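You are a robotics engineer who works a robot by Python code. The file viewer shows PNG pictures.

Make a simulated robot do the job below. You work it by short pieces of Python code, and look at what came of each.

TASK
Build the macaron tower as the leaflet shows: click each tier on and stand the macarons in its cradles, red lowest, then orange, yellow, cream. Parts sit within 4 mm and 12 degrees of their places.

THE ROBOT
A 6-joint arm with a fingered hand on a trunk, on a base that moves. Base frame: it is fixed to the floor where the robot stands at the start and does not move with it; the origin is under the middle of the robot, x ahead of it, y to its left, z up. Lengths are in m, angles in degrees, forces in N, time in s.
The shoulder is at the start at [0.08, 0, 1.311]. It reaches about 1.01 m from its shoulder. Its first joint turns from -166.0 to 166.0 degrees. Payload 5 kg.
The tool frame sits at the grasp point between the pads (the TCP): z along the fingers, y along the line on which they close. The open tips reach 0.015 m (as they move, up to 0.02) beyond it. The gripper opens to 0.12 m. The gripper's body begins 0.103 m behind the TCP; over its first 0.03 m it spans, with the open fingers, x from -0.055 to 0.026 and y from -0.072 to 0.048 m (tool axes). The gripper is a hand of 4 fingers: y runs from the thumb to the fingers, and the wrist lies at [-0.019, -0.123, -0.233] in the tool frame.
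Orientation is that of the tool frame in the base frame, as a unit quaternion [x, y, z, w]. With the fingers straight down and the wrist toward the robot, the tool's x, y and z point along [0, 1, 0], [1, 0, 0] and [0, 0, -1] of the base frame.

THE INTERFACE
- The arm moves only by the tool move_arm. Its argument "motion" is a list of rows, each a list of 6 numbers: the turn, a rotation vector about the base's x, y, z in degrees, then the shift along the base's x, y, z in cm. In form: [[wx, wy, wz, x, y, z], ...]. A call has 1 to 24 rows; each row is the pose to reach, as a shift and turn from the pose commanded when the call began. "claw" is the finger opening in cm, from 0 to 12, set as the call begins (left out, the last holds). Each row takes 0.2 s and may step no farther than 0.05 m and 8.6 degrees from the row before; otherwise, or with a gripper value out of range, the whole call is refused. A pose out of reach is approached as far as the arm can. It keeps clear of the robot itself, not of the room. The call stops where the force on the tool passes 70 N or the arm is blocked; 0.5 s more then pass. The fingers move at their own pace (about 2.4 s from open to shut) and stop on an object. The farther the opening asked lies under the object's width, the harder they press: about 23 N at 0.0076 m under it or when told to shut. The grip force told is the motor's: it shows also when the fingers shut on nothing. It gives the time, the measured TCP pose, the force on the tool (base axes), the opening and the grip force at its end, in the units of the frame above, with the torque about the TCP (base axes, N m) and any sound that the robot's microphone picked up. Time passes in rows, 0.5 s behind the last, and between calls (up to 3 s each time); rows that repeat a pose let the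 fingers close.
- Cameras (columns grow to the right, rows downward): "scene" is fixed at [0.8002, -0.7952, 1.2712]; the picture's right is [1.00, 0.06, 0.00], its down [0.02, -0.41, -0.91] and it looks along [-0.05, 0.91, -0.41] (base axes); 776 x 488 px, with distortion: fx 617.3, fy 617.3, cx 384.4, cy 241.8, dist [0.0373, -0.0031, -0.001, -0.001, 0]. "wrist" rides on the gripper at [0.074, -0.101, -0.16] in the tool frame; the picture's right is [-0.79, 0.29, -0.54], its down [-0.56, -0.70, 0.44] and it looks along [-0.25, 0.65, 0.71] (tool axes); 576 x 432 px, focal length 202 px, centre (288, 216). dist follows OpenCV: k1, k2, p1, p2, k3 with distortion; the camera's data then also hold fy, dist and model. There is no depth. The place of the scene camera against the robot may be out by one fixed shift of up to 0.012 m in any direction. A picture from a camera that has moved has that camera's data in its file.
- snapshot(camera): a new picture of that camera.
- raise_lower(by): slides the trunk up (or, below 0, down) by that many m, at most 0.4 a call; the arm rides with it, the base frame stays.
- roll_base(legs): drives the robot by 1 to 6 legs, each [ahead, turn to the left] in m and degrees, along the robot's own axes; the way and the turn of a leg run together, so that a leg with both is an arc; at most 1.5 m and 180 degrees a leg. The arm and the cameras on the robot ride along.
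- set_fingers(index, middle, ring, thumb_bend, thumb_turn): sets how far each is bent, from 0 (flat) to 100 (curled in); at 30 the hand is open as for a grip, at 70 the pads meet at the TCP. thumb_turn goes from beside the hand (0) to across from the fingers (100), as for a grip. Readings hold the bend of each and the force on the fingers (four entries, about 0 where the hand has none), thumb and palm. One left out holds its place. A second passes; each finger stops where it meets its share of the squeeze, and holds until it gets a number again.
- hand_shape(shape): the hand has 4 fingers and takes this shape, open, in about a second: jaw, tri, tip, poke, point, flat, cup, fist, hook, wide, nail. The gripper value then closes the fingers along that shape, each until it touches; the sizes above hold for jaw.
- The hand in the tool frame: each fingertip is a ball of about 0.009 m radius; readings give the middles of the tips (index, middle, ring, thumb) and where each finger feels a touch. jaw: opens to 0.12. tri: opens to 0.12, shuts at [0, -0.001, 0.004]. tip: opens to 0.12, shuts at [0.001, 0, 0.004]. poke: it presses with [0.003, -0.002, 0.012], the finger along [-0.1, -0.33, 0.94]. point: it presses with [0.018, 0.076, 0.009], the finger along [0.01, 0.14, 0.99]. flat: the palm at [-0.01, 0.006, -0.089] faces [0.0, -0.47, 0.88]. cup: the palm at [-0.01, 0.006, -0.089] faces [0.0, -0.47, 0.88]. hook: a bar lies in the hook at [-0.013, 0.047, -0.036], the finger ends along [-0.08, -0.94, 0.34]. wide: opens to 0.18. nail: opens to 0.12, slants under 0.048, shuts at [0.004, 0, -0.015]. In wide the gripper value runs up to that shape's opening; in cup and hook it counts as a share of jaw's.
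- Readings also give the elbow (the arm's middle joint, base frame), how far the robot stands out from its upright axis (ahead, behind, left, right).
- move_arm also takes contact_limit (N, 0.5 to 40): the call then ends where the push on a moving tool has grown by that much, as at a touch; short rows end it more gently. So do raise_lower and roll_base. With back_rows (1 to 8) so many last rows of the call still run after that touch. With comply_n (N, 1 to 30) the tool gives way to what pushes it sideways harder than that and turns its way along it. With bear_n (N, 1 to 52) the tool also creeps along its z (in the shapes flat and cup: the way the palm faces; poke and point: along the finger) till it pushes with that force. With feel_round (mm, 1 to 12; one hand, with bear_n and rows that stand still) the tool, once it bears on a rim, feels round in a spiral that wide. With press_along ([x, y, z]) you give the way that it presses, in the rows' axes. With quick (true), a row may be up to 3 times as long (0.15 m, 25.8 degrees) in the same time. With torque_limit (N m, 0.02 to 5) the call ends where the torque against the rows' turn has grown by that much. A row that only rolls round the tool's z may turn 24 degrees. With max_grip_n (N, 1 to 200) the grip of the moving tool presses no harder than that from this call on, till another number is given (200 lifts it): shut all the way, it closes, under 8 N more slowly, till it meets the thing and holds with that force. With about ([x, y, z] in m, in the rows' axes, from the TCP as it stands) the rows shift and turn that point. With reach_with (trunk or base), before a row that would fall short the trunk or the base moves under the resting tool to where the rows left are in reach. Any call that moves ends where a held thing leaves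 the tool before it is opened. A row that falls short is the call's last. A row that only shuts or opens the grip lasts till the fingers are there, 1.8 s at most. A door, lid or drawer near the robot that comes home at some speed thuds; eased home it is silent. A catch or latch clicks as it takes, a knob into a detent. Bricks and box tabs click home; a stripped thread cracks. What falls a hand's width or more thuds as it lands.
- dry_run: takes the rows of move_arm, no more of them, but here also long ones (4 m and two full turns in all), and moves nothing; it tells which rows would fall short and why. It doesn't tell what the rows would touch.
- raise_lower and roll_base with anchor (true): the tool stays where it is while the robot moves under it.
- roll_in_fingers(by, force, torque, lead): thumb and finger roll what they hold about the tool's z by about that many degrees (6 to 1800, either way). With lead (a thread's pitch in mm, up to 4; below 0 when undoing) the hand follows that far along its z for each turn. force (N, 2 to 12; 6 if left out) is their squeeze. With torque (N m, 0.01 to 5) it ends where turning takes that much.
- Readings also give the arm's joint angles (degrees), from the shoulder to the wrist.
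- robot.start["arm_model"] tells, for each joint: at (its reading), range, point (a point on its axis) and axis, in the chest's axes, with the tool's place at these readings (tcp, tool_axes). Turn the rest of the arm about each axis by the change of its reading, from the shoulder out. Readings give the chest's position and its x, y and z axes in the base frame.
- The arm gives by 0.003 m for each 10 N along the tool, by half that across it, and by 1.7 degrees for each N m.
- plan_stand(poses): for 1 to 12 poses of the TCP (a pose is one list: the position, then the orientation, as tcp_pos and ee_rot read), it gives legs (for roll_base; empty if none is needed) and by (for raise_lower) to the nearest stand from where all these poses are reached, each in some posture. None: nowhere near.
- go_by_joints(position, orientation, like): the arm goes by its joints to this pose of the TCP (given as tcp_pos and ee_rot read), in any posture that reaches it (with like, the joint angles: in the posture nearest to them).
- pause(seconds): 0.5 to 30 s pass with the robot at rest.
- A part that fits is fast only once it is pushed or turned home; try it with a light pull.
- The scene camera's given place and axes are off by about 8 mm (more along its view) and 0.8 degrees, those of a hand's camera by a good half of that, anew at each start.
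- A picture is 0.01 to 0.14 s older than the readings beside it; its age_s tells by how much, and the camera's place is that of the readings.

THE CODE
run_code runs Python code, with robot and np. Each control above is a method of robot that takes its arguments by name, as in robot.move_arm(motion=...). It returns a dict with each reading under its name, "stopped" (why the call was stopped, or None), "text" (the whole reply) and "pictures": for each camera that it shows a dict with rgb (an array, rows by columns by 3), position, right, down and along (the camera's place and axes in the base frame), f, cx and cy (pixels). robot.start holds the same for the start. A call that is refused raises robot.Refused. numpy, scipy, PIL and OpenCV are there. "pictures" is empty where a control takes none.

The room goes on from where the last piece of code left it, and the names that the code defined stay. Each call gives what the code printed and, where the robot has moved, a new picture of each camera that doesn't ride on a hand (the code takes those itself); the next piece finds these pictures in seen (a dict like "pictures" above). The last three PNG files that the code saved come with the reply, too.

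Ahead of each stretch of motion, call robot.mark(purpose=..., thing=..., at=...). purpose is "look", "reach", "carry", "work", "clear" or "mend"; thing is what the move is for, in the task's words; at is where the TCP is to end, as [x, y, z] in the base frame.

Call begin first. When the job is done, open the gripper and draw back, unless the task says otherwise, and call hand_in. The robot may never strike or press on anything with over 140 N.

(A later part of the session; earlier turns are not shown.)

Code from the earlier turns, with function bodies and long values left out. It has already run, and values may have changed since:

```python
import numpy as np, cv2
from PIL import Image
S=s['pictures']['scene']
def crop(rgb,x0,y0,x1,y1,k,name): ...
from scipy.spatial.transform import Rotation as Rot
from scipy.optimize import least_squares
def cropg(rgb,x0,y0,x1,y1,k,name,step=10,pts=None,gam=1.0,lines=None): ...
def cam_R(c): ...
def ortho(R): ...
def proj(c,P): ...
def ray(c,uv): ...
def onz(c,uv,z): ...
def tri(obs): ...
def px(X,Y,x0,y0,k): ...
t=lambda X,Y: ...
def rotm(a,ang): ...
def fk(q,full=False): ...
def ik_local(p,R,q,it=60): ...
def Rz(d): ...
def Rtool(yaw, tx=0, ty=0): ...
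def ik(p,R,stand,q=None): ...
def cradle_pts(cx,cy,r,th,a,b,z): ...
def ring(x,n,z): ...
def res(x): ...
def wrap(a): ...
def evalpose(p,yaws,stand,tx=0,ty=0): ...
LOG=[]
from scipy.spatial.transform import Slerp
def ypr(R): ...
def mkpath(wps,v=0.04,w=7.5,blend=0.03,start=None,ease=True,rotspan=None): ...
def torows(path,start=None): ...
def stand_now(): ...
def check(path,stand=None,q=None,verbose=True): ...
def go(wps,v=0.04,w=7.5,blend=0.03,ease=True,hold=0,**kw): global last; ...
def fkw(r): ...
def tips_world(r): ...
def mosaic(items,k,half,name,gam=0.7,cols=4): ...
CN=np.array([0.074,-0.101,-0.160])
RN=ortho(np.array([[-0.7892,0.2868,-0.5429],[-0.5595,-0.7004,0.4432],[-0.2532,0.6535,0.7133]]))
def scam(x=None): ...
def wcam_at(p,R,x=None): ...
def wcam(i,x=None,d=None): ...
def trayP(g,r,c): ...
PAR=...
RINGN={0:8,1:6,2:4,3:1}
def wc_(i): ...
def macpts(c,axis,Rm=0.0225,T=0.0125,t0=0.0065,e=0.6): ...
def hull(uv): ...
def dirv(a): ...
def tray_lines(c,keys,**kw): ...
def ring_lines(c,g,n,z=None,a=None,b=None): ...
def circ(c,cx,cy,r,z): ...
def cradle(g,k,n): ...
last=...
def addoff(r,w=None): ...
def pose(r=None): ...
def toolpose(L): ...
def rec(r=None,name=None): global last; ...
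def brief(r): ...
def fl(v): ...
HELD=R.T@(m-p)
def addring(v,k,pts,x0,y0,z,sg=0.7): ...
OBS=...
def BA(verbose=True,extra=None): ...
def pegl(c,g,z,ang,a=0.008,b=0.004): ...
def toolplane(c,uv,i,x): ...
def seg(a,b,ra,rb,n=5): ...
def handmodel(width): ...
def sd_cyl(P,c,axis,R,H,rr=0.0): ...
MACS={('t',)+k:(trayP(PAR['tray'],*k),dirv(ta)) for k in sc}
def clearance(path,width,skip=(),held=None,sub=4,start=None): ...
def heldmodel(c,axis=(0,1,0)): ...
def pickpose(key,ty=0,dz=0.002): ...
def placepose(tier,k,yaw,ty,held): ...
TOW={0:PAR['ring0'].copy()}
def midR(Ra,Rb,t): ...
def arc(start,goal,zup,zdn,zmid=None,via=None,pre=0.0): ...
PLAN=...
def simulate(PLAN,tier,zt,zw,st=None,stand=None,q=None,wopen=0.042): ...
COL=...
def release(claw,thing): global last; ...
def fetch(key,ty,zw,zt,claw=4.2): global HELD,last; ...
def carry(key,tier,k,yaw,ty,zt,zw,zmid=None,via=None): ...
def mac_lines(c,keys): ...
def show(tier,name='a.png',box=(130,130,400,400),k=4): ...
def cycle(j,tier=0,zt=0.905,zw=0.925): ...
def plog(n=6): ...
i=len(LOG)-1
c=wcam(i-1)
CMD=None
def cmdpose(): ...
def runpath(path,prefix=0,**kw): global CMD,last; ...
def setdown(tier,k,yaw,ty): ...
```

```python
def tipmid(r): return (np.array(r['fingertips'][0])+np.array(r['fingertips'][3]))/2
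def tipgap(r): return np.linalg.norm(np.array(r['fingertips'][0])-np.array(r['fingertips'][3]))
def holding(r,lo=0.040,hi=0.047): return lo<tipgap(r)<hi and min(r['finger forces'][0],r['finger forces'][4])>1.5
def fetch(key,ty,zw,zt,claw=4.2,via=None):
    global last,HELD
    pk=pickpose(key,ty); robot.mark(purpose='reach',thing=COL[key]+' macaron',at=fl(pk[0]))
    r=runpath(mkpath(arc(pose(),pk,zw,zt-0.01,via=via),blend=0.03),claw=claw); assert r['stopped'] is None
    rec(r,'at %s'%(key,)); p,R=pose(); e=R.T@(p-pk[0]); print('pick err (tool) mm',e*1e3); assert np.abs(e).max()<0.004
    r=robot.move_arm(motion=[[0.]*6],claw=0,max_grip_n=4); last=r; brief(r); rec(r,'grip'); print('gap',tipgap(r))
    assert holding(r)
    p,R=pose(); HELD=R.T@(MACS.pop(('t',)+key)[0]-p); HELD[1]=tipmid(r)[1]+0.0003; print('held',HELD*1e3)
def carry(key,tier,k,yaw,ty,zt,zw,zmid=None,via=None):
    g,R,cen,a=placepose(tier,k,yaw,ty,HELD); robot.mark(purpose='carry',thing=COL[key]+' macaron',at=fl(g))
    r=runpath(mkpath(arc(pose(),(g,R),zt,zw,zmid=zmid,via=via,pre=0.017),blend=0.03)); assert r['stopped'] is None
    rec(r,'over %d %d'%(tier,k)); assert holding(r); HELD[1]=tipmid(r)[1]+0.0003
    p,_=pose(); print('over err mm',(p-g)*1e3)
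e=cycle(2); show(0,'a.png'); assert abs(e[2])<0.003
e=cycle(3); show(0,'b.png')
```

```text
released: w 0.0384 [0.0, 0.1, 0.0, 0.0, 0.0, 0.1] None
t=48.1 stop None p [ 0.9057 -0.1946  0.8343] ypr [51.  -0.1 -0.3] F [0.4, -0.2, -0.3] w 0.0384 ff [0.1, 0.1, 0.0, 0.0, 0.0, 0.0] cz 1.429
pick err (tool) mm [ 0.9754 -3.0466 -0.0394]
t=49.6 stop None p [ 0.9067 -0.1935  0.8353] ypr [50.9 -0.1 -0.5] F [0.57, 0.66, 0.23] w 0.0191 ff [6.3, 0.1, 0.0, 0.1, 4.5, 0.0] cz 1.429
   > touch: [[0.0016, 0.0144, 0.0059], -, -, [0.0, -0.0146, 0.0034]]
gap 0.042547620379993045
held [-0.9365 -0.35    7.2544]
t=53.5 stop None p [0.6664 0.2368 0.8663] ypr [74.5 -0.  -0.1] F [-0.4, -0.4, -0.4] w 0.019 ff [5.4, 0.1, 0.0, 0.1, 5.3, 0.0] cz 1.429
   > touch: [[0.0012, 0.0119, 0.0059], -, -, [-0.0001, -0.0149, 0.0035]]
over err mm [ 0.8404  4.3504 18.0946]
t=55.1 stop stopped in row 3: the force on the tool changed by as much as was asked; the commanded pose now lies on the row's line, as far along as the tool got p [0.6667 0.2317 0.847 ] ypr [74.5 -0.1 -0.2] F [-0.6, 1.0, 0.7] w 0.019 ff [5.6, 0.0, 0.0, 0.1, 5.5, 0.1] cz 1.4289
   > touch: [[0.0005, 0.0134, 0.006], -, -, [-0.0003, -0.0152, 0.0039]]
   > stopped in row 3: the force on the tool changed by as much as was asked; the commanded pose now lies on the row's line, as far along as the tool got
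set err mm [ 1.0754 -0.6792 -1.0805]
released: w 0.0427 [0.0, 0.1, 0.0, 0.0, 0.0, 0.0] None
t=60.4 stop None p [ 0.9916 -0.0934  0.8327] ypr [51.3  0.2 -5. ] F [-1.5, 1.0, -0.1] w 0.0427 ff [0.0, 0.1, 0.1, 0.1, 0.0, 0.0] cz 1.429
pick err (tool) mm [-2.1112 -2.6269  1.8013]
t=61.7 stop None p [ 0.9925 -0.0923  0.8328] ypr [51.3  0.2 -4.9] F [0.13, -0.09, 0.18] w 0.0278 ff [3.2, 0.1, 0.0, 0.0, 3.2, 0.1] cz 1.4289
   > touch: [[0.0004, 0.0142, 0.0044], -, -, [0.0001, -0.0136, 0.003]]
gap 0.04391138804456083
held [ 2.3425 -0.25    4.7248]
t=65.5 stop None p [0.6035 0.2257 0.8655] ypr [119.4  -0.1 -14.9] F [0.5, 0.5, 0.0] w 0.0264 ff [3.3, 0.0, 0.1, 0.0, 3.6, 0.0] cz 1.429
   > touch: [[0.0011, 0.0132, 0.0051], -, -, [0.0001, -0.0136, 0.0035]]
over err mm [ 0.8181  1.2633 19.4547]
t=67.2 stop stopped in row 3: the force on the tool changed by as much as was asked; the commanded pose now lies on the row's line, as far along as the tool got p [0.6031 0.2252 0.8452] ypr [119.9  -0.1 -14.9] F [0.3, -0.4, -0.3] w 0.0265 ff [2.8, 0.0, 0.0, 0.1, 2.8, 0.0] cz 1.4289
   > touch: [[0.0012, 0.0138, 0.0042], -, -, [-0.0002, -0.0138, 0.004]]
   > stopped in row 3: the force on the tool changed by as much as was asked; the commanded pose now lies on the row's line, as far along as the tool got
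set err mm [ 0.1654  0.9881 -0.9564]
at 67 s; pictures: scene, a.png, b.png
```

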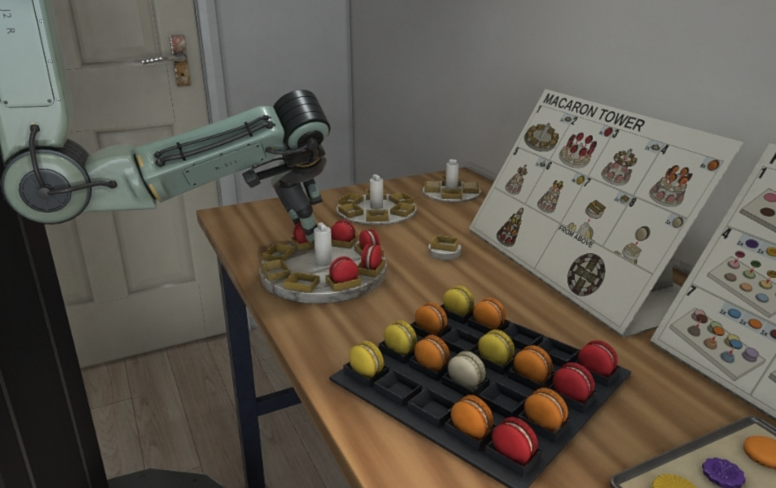

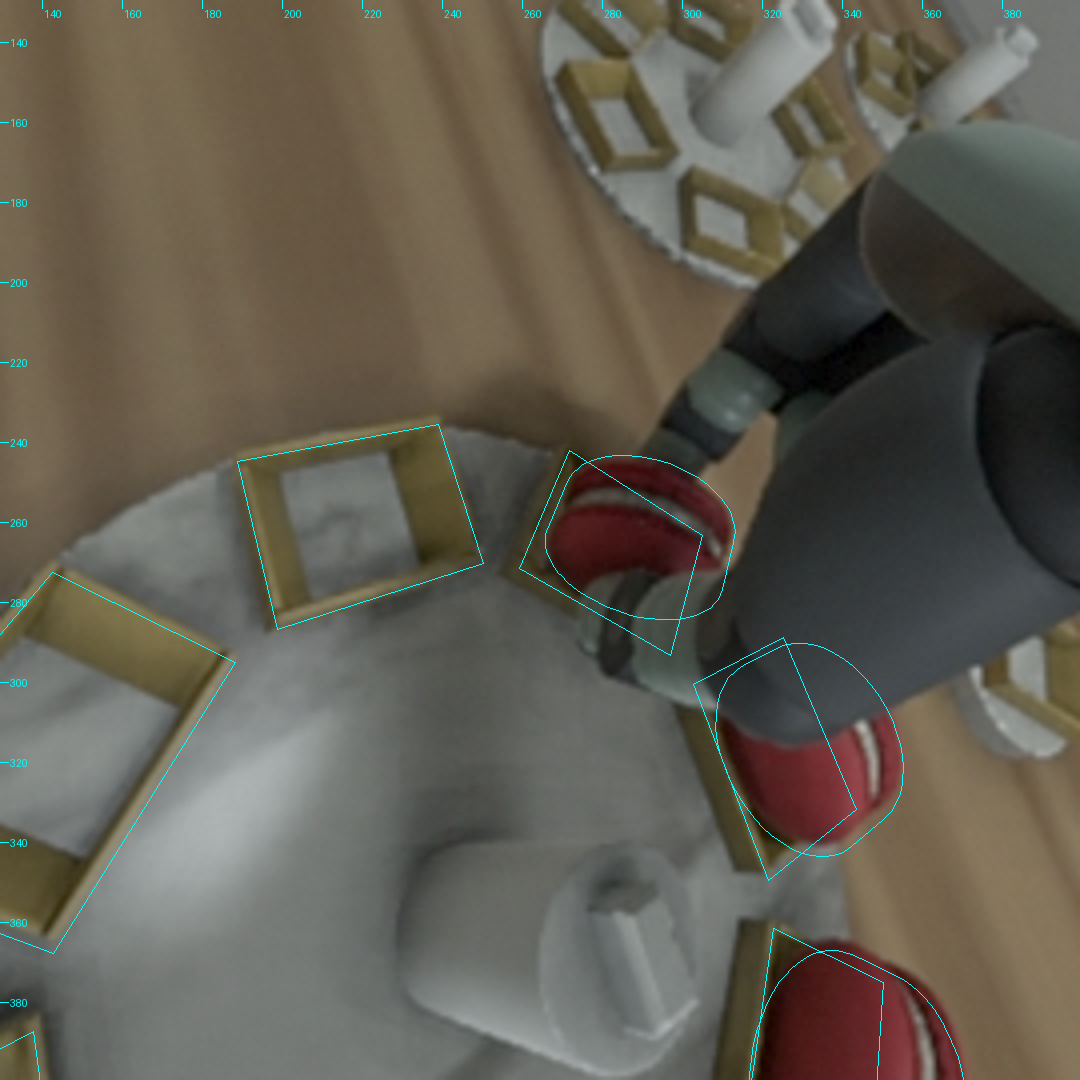

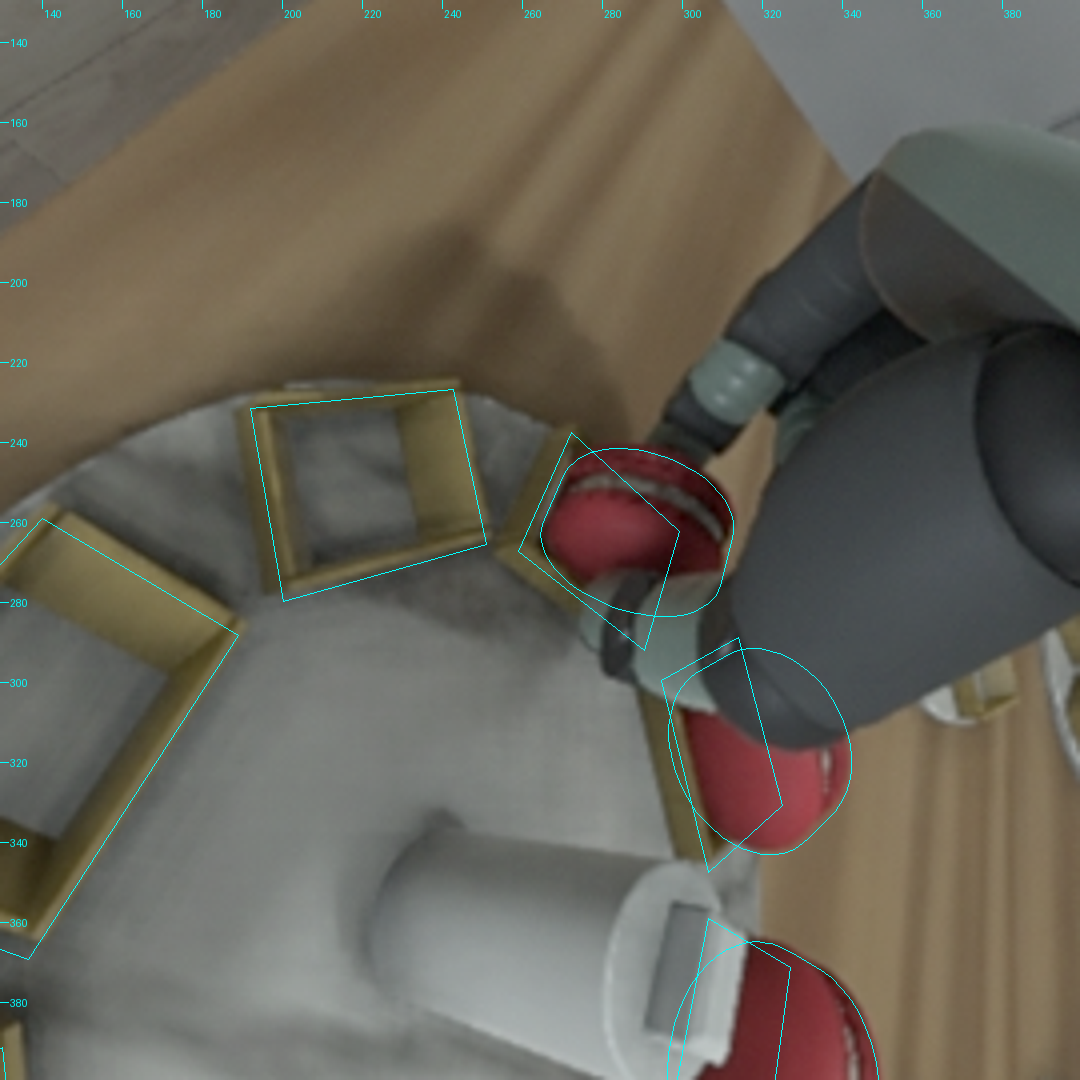

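```python
def mkpath(wps,v=0.04,w=7.5,blend=0.03,start=None,ease=True,tail=(0.75,0.5,0.3,0.12)):
    p0,Ra=start or pose()
    P=[p0]+[np.array(a[0],float) for a in wps]; Rs=[Ra]+[a[1] for a in wps]
    n=len(P); L=[np.linalg.norm(P[i+1]-P[i]) for i in range(n-1)]
    sl=Slerp(range(n),Rot.from_matrix(Rs))
    def lin(u):
        i=min(int(u),n-2); return P[i]+(u-i)*(P[i+1]-P[i])
    bl=blend if hasattr(blend,'__len__') else [blend]*n
    us=np.linspace(0,n-1,200*(n-1)+1); pts=np.array([lin(u) for u in us])
    for i in range(1,n-1):
        a=min(0.5,bl[i-1]/max(L[i-1],1e-6)); b=min(0.5,bl[i-1]/max(L[i],1e-6))
        A,B=lin(i-a),lin(i+b)
        for j,u in enumerate(us):
            if i-a<=u<=i+b and a>0:
                t=0.5*(u-(i-a))/a if u<i else 0.5+0.5*(u-i)/b
                pts[j]=(1-t)**2*A+2*t*(1-t)*P[i]+t*t*B
    rs=sl(us); da=np.degrees((rs[1:]*rs[:-1].inv()).magnitude()); dp=np.linalg.norm(np.diff(pts,axis=0),axis=1)
    c=np.r_[0,np.cumsum(np.maximum(dp/v,da/w)+1e-9)]
    if ease:
        st=np.r_[0.5,np.ones(max(0,int(np.ceil(c[-1]-0.5-sum(tail))))),tail]; cs=np.cumsum(st)/st.sum()*c[-1]
    else:
        N=max(1,int(np.ceil(c[-1]-1e-6))); cs=np.arange(1,N+1)/N*c[-1]
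    uu=np.clip(np.interp(cs,c,us),0,n-1)
    return [(np.array([np.interp(u,us,pts[:,k]) for k in range(3)]),sl(u).as_matrix()) for u in uu]
def cycle(j,tier=0,zt=0.905,zw=0.925):
    key,ty,k,yaw,ty2,o=PLAN[j]
    release(4.3,'red macaron'); fetch(key,ty,zw,zt,claw=4.3); carry(key,tier,k,yaw,ty2,zt,zw); e=setdown(tier,k,yaw,ty2); return e
simulate(PLAN[4:],0,0.905,0.925)
e=cycle(4); show(0,'a.png',(60,60,460,400),3); assert abs(e[2])<0.003
e=cycle(5); show(0,'b.png',(60,60,460,400),3)
```

```text
(3, 4) reach rows 20 marg 8.5 err 0.0001 ez 1.02 [(('t', 2, 4), 5.3), (('c', 0, 2), 6.4), (('t', 3, 4), 7.2)]
   -> 3 rows 20 marg 10.1 err 0.0001 ez 1.02 [('peg0', 10.1), (('t', 2, 4), 12.2), ('post0', 15.3)]
(2, 4) reach rows 20 marg 9.4 err 0.0001 ez 1.02 [(('t', 1, 4), 5.4), (('t', 2, 4), 7.2), (('c', 0, 3), 7.2)]
   -> 4 rows 19 marg 4.5 err 0.0001 ez 1.02 [(('t', 2, 3), 9.3), (('t', 1, 4), 12.3), (('c', 0, 3), 17.8)]
(0, 4) reach rows 19 marg 4.0 err 0.0001 ez 1.02 [(('t', 1, 4), 6.1), (('c', 0, 4), 7.2), (('t', 0, 4), 7.2)]
   -> 5 rows 18 marg 6.7 err 0.0001 ez 1.02 [(('t', 0, 3), 9.4), (('t', 1, 4), 12.3), (('c', 0, 4), 17.9)]
released: w 0.044 [0.1, 0.0, 0.1, 0.1, 0.1, 0.0] None
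t=73.1 stop None p [ 1.0334 -0.1237  0.8329] ypr [ 50.9   0.1 -11.8] F [-0.2, -0.4, 0.0] w 0.0441 ff [0.0, 0.1, 0.0, 0.1, 0.1, 0.0] cz 1.429
pick err (tool) mm [0.1416 0.1781 1.2621]
t=74.6 stop None p [ 1.0332 -0.1235  0.8318] ypr [ 50.9   0.1 -11.9] F [-0.06, 0.0, 0.24] w 0.0256 ff [2.7, 0.0, 0.0, 0.0, 2.6, 0.1] cz 1.4289
   > touch: [[0.0015, 0.0135, 0.0044], -, -, [0.0, -0.0145, 0.0032]]
gap 0.04440157654858666
held [-0.1452 -0.85    3.9259]
t=77.8 stop None p [0.6812 0.093  0.9231] ypr [ 1.3 -1.4 -3.1] F [-1.2, -0.2, 0.4] w 0.024 ff [3.6, 0.0, 0.0, 0.0, 3.6, 0.1] cz 1.4304
   > touch: [[0.0016, 0.0144, 0.0048], -, -, [-0.0003, -0.0138, 0.0032]]
   > out of reach, approached as far as the arm can: row 13 (row 13: the arm would meet the robot's body; short by 0.01 m and 1.0 degrees)
over err mm [118.2559 -79.3082  78.235 ]
Traceback (most recent call last):
  File "code27", line 30, in <module>
    e=cycle(4); show(0,'a.png',(60,60,460,400),3); assert abs(e[2])<0.003
  File "code27", line 28, in cycle
    release(4.3,'red macaron'); fetch(key,ty,zw,zt,claw=4.3); carry(key,tier,k,yaw,ty2,zt,zw); e=setdown(tier,k,yaw,ty2); return e
                                                                                                 ~~~~~~~^^^^^^^^^^^^^^^^
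  File "code25", line 12, in setdown
    r=runpath([(g+[0,0,0.009],R),(g+[0,0,0.002],R),(g-[0,0,0.0035],R)],contact_limit=2.5)
  File "code25", line 8, in runpath
    r=robot.move_arm(motion=rows,**kw); last=r; addoff(r); brief(r); p,R=pose()
Refused: row 1 steps farther than a row can; nothing moved
at 78 s; pictures: scene
```

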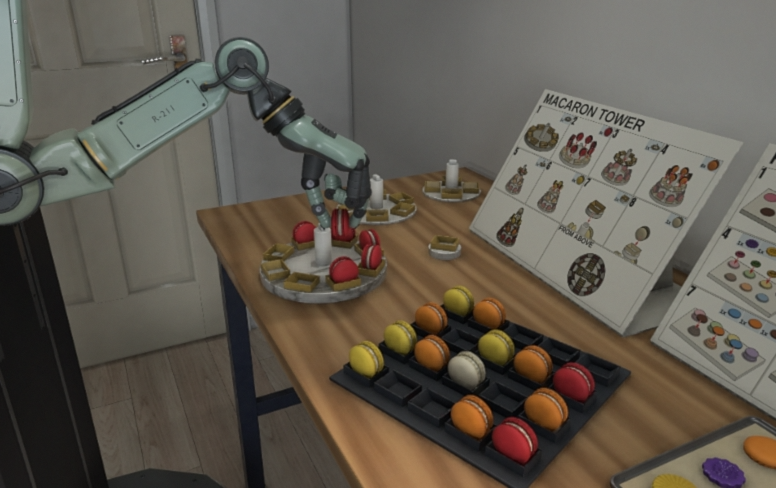

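```python
CMD=None
print(last['text'])
def dry(path,start=None):
    return robot.dry_run(motion=[[float(x) for x in row] for row in torows(path,start or pose())])
def world_from_q(q,stand=None):
    x,y,h,z=stand or stand_now(); p,R=fk(np.array(q,float)); return Rz(h)@p+[x,y,z],Rz(h)@R
for q1 in (-110,-90,-70,-50,-30,0,30):
    path=[world_from_q([q1,q2,0,100-q2*0.5,0,-80,0]) for q2 in range(20,-45,-4)]
    d=dry(path); print(q1,d['text'][:420].replace('\n',' | '))
print({k:v for k,v in d.items() if k!='text'})
```

```text
time_s: 77.8
tcp_pos: [0.6819, 0.0931, 0.9235]
ee_rot: [0.698, 0.715, -0.01, 0.028]
force: [-1.2, -0.2, 0.4]
torque: [-0.01, 0.01, 0.02]
gripper_width: 0.024
gripper_force: 3.6
shape: tip
bend: [61.0, 98.0, 100.0, 62.0, 100.0]
finger forces: [3.6, 0.0, 0.0, 0.0, 3.6, 0.1]
fingertips: [[0.0015, 0.021, 0.0049], [-0.0111, -0.0024, -0.0651], [-0.033, -0.0065, -0.0741], [0.0, -0.0218, 0.0031]]
touch: [[0.0016, 0.0144, 0.0048], -, -, [-0.0003, -0.0138, 0.0032]]
joint angles: [-31.3, -16.6, 0.0, 134.3, -17.3, -83.0, 20.0]
elbow: [0.2629, -0.0585, 1.0285]
out of reach, approached as far as the arm can: row 13 (row 13: the arm would meet the robot's body; short by 0.01 m and 1.0 degrees)
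joints allow a turn about the tool's z of: [50.0, 0.0]
trunk travel left (down, up): [-0.709, 0.131]
robot x, y, heading: [0.2527, -0.0103, -5.6]
stands out: [0.462, 0.296, 0.338, 0.338]
chest position: [0.257, -0.0125, 1.4304]
chest axes: [[0.9952, -0.0976, -0.0006], [0.0976, 0.9952, -0.0002], [0.0006, 0.0001, 1.0]]
-110 would fall short: row 1, 2, 3, 4, 5, 6, 7, 8, 9, 10, 11, 12, 13, 14, 15, 16, 17 (row 1: the arm would meet the robot's body; short by 0.694 m and 103.0 degrees; another posture of the arm reaches the last pose; with reach_with the robot looks for a place from which the rows are in reach) | fingertips at the last pose, as now bent (base frame): [[0.309, 0.009, 0.723], [0.314, 0.037, 0.793], [0.335, 0.045, 0.802], [0.318
-90 would fall short: row 1, 2, 3, 4, 5, 6, 7, 8, 9, 10, 11, 12, 13, 14, 15, 16, 17 (row 1: the arm would meet the robot's body; short by 0.572 m and 82.0 degrees; another posture of the arm reaches the last pose; with reach_with the robot looks for a place from which the rows are in reach) | fingertips at the last pose, as now bent (base frame): [[0.319, 0.017, 0.723], [0.334, 0.041, 0.793], [0.356, 0.042, 0.802], [0.317,
-70 every row is in reach | fingertips at the last pose, as now bent (base frame): [[0.332, 0.021, 0.723], [0.354, 0.039, 0.793], [0.375, 0.032, 0.802], [0.319, -0.009, 0.752]]
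-50 would fall short: row 12, 13, 14, 15, 16, 17 (row 12: the arm would meet the robot's body; short by 0.031 m and 2.0 degrees; no clear posture reaches the last pose from here; it does with the base -0.3 m ahead and 0.0 to the left; it does with the tool turned by [-2.0, 13.0, -7.0] degrees about the base axes; with reach_with the robot looks for a place from which the rows are in reach) | fingertips at the last pose, as
-30 would fall short: row 11, 12, 13, 14, 15, 16, 17 (row 11: the arm would meet the robot's body; short by 0.03 m and 1.0 degrees; no clear posture reaches the last pose from here; it does with the base 0.1 m ahead and 0.0 to the left; it does with the tool turned by [6.0, -14.0, 0.0] degrees about the base axes; with reach_with the robot looks for a place from which the rows are in reach) | fingertips at the last pose, a
0 would fall short: row 11, 12, 13, 14, 15, 16, 17 (row 11: the arm would meet the robot's body; short by 0.028 m and 1.0 degrees; no clear posture reaches the last pose from here; it does with the base -0.2 m ahead and 0.0 to the left; it does with the tool turned by [12.0, -1.0, -9.0] degrees about the base axes; with reach_with the robot looks for a place from which the rows are in reach) | fingertips at the last pose
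30 would fall short: row 1, 2, 3, 4, 5, 6, 7, 8, 9, 10, 11, 12, 13, 14, 15, 16, 17 (row 1: the arm would meet the robot's body; short by 0.471 m and 38.0 degrees; no clear posture reaches the last pose from here; it does with the base 0.1 m ahead and 0.0 to the left; it does with the tool turned by [13.0, 4.0, -7.0] degrees about the base axes; with reach_with the robot looks for a place from which the rows are in reach
{'stopped': None, 'would fall short': "row 1, 2, 3, 4, 5, 6, 7, 8, 9, 10, 11, 12, 13, 14, 15, 16, 17 (row 1: the arm would meet the robot's body; short by 0.471 m and 38.0 degrees; no clear posture reaches the last pose from here; it does with the base 0.1 m ahead and 0.0 to the left; it does with the tool turned by [13.0, 4.0, -7.0] degrees about the base axes; with reach_with the robot looks for a place from which the rows are in reach)", 'fingertips at the last pose, as now bent (base frame)': [[0.374, -0.018, 0.723], [0.388, -0.043, 0.793], [0.377, -0.062, 0.802], [0.348, 0.0, 0.752]], 'pictures': {}}
at 78 s; pictures: scene
```

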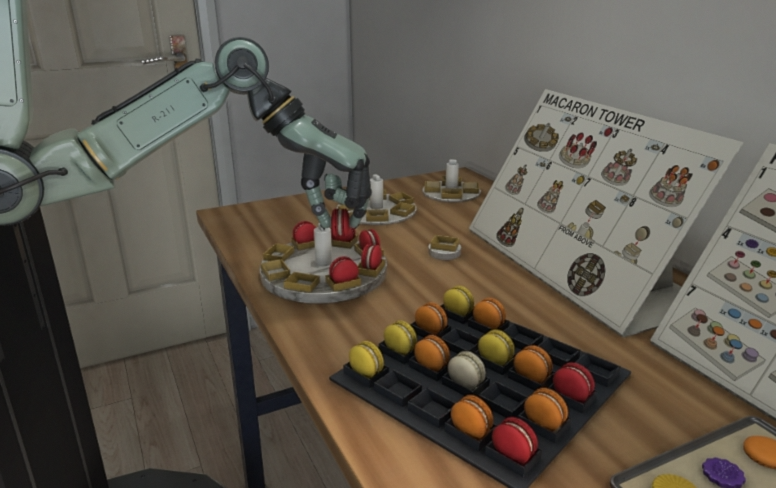

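```python
print([(j,L['name']) for j,L in enumerate(LOG)])
idx={L['name']:j for j,L in enumerate(LOG)}
cropg(LOG[idx['over 0 0']]['w']['rgb'],40,0,320,170,5,'a.png',gam=0.7)
cropg(LOG[idx['over 0 1']]['w']['rgb'],240,100,410,220,9,'b.png',gam=0.7)
cropg(LOG[3]['w']['rgb'],100,0,260,70,9,'c.png',gam=0.7)
```

```text
[(0, 'start'), (1, 'tip'), (2, 'rolled'), (3, 'hover1'), (4, 'pre1'), (5, 'down1'), (6, 'grip1'), (7, 'hov c7'), (8, 'set c7'), (9, 'at (0, 2)'), (10, 'grip'), (11, 'over 0 6'), (12, 'set 0 6'), (13, 'at (2, 1)'), (14, 'grip'), (15, 'over 0 0'), (16, 'set 0 0'), (17, 'at (1, 3)'), (18, 'grip'), (19, 'over 0 1'), (20, 'set 0 1'), (21, 'at (3, 3)'), (22, 'grip'), (23, 'over 0 2'), (24, 'set 0 2'), (25, 'at (3, 4)'), (26, 'grip'), (27, 'over 0 3')]
at 78 s; pictures: a.png, b.png, c.png
```

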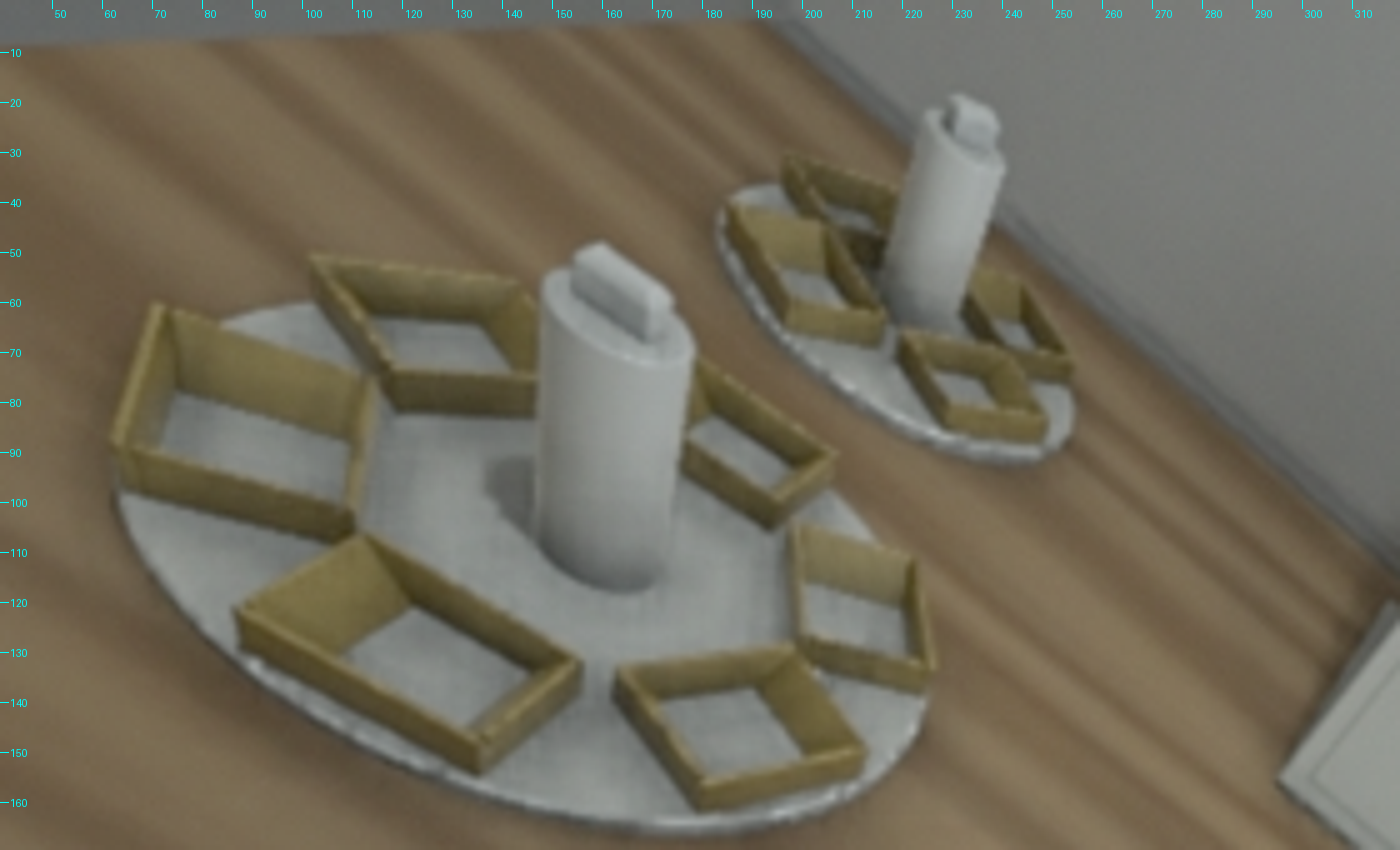

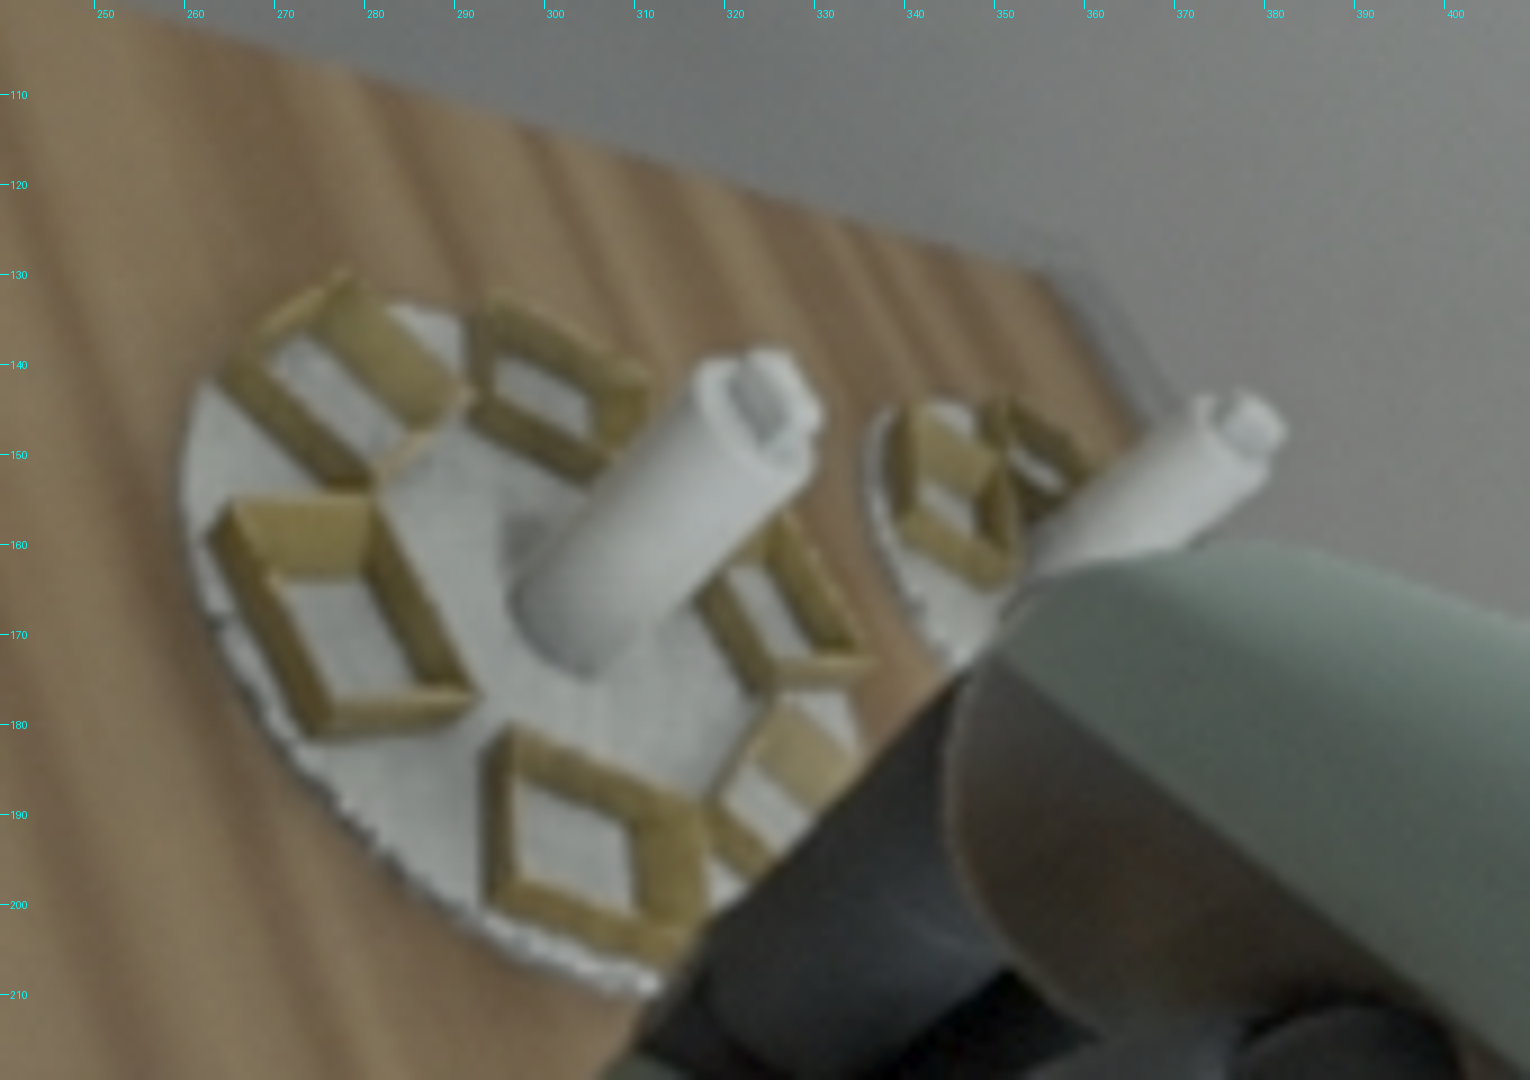

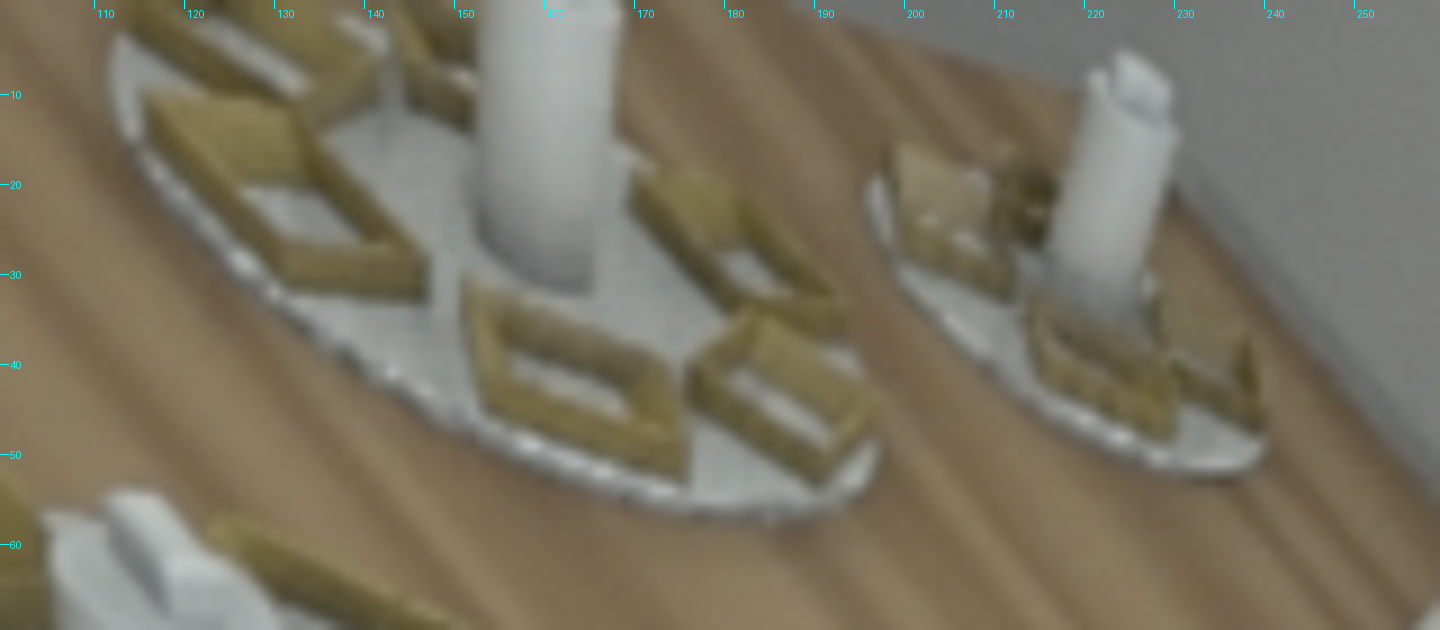

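```python
addring(15,1,[(155,303),(380,375),(352,512),(110,445),(308,254),(518,276),(392,372),(362,532),(585,660),(480,740),(232,608),(612,666),(797,645),(866,745),(700,785),(792,520),(917,557),(938,668),(797,637),(840,452),(778,502)],40,0,5,0.8)
addring(19,1,[(230,497),(378,492),(485,695),(332,710),(345,265),(472,392),(380,472),(232,350),(490,288),(652,378),(512,725),(515,880),(783,508),(880,660),(775,662)],240,100,9,0.9)
addring('s',1,[(370,540),(570,536),(573,590),(370,590),(115,505),(245,477),(343,535),(215,565),(587,532),(683,470),(812,495),(725,560),(232,385),(700,378),(803,428),(120,450)],325,150,9,0.8)
addring(15,2,[(727,203),(825,220),(885,315),(788,302),(900,330),(1003,345),(1048,417),(950,405),(783,153),(1020,273),(1073,357)],40,0,5,0.8)
addring('s',2,[(900,277),(1035,277),(1037,340),(902,340),(1048,348),(1235,350),(1235,398),(1048,395),(1247,287),(1375,285),(1385,345),(1247,342)],325,150,9,0.9)
def fitring(key,n,x0):
    ob=[o for o in OBS if o[1]==('ring',key)]; C={v:(scam() if v=='s' else wc_(v)) for v in {o[0] for o in ob}}
    def f(x):
        g=np.r_[x[:4],0.0229,0.0176,x[4]]; U={v:proj(C[v],ring(g,n,g[6])) for v in C}
        return np.concatenate([(lambda d:d[np.linalg.norm(d,axis=1).argmin()])(U[o[0]]-o[2]) for o in ob])
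    b=min((least_squares(f,[x0[0],x0[1],x0[2],np.radians(a),x0[3]],loss='soft_l1',x_scale=0.01) for a in range(0,360//n,10)),key=lambda r:r.cost)
    print(b.x,np.degrees(b.x[3]),np.std(b.fun)); return np.r_[b.x[:4],0.0229,0.0176,b.x[4]]
PAR['ring1']=fitring(1,6,[0.714,0.45,0.064,0.82]); PAR['ring2']=fitring(2,4,[0.879,0.57,0.044,0.82])
BA()
def tier_lines(c,g,n,Rp,pang,hp=0.049):
    return ring_lines(c,g,n)+[circ(c,g[0],g[1],Rp,g[6]-0.012),circ(c,g[0],g[1],0.0135,g[6]+hp),circ(c,g[0],g[1],0.0135,g[6]-0.012),pegl(c,g,g[6]+hp,pang),pegl(c,g,g[6]+hp+0.007,pang)]
c=wc_(15); g1,g2=PAR['ring1'],PAR['ring2']
cropg(LOG[15]['w']['rgb'],50,0,270,175,7,'a.png',gam=0.7,lines=tier_lines(c,g1,6,0.087,np.degrees(g1[3]))+tier_lines(c,g2,4,0.068,np.degrees(g2[3])))
# rectify the leaflet
LA,LB,LC=PAR[('p','lBL')],PAR[('p','lBR')],PAR[('p','lTR')]
def rect(c,rgb,u0,u1,v0,v1,n):
    U,V=np.meshgrid(np.linspace(u0,u1,n),np.linspace(v1,v0,int(n*(v1-v0)/(u1-u0)*np.linalg.norm(LC-LB)/np.linalg.norm(LB-LA))))
    P=LA+U[...,None]*(LB-LA)+V[...,None]*(LC-LB); uv=proj(c,P.reshape(-1,3)).reshape(*U.shape,2).astype(np.float32)
    return cv2.remap((255*(rgb/255.)**0.75).astype(np.uint8),uv[...,0],uv[...,1],cv2.INTER_CUBIC)
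Image.fromarray(np.hstack([rect(scam(),S['rgb'],0.6,0.88,0,0.36,700),rect(wcam(21),LOG[21]['w']['rgb'],0.6,0.88,0,0.36,700)])).save('b.png')
Image.fromarray(rect(wcam(21),LOG[21]['w']['rgb'],0,1,0,1,1500)).save('c.png')
```

```text
[0.7131 0.4496 0.0635 1.66   0.8186] 95.11078227005504 0.5339898557151246
[ 0.8789  0.5723  0.044  -0.0164  0.8175] -0.9421007250120385 0.5319306514609162
s [ 0.0023  0.0046  0.0156 -0.0061  0.0031  0.0008] +- [0.0011 0.0014 0.001  0.0012 0.0014 0.0015] 
w [0.0041 0.0032 0.0009 0.0026 0.0125 0.0015] +- [0.0007 0.0006 0.0007 0.0015 0.0014 0.0017] 
tray [ 0.7406 -0.1418  0.8282  0.8892  0.0661  0.0541] +- [0.0005 0.0006 0.0008 0.002  0.0002 0.0001] 50.95 deg
ring0 [0.6437 0.15   0.0848 0.5187 0.0229 0.0176 0.8303] +- [0.0006 0.0007 0.0002 0.002  0.0001 0.0001 0.0007] 29.72 deg
ring3 [ 0.8519  0.2364 -0.      1.3321  0.0229  0.0176  0.8264] +- [0.0009 0.0009 0.     0.015  0.0002 0.0002 0.001 ] 76.32 deg
ring1 [0.7131 0.4498 0.0634 1.659  0.023  0.0177 0.8183] +- [0.0009 0.0014 0.0003 0.0034 0.0002 0.0002 0.0012] 95.05 deg
ring2 [ 0.8784  0.5719  0.044  -0.0161  0.0228  0.0176  0.8174] +- [0.0014 0.0018 0.0004 0.0093 0.0002 0.0002 0.0014] -0.92 deg
rms 0.568551239112847
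at 78 s; pictures: a.png, b.png, c.png
```

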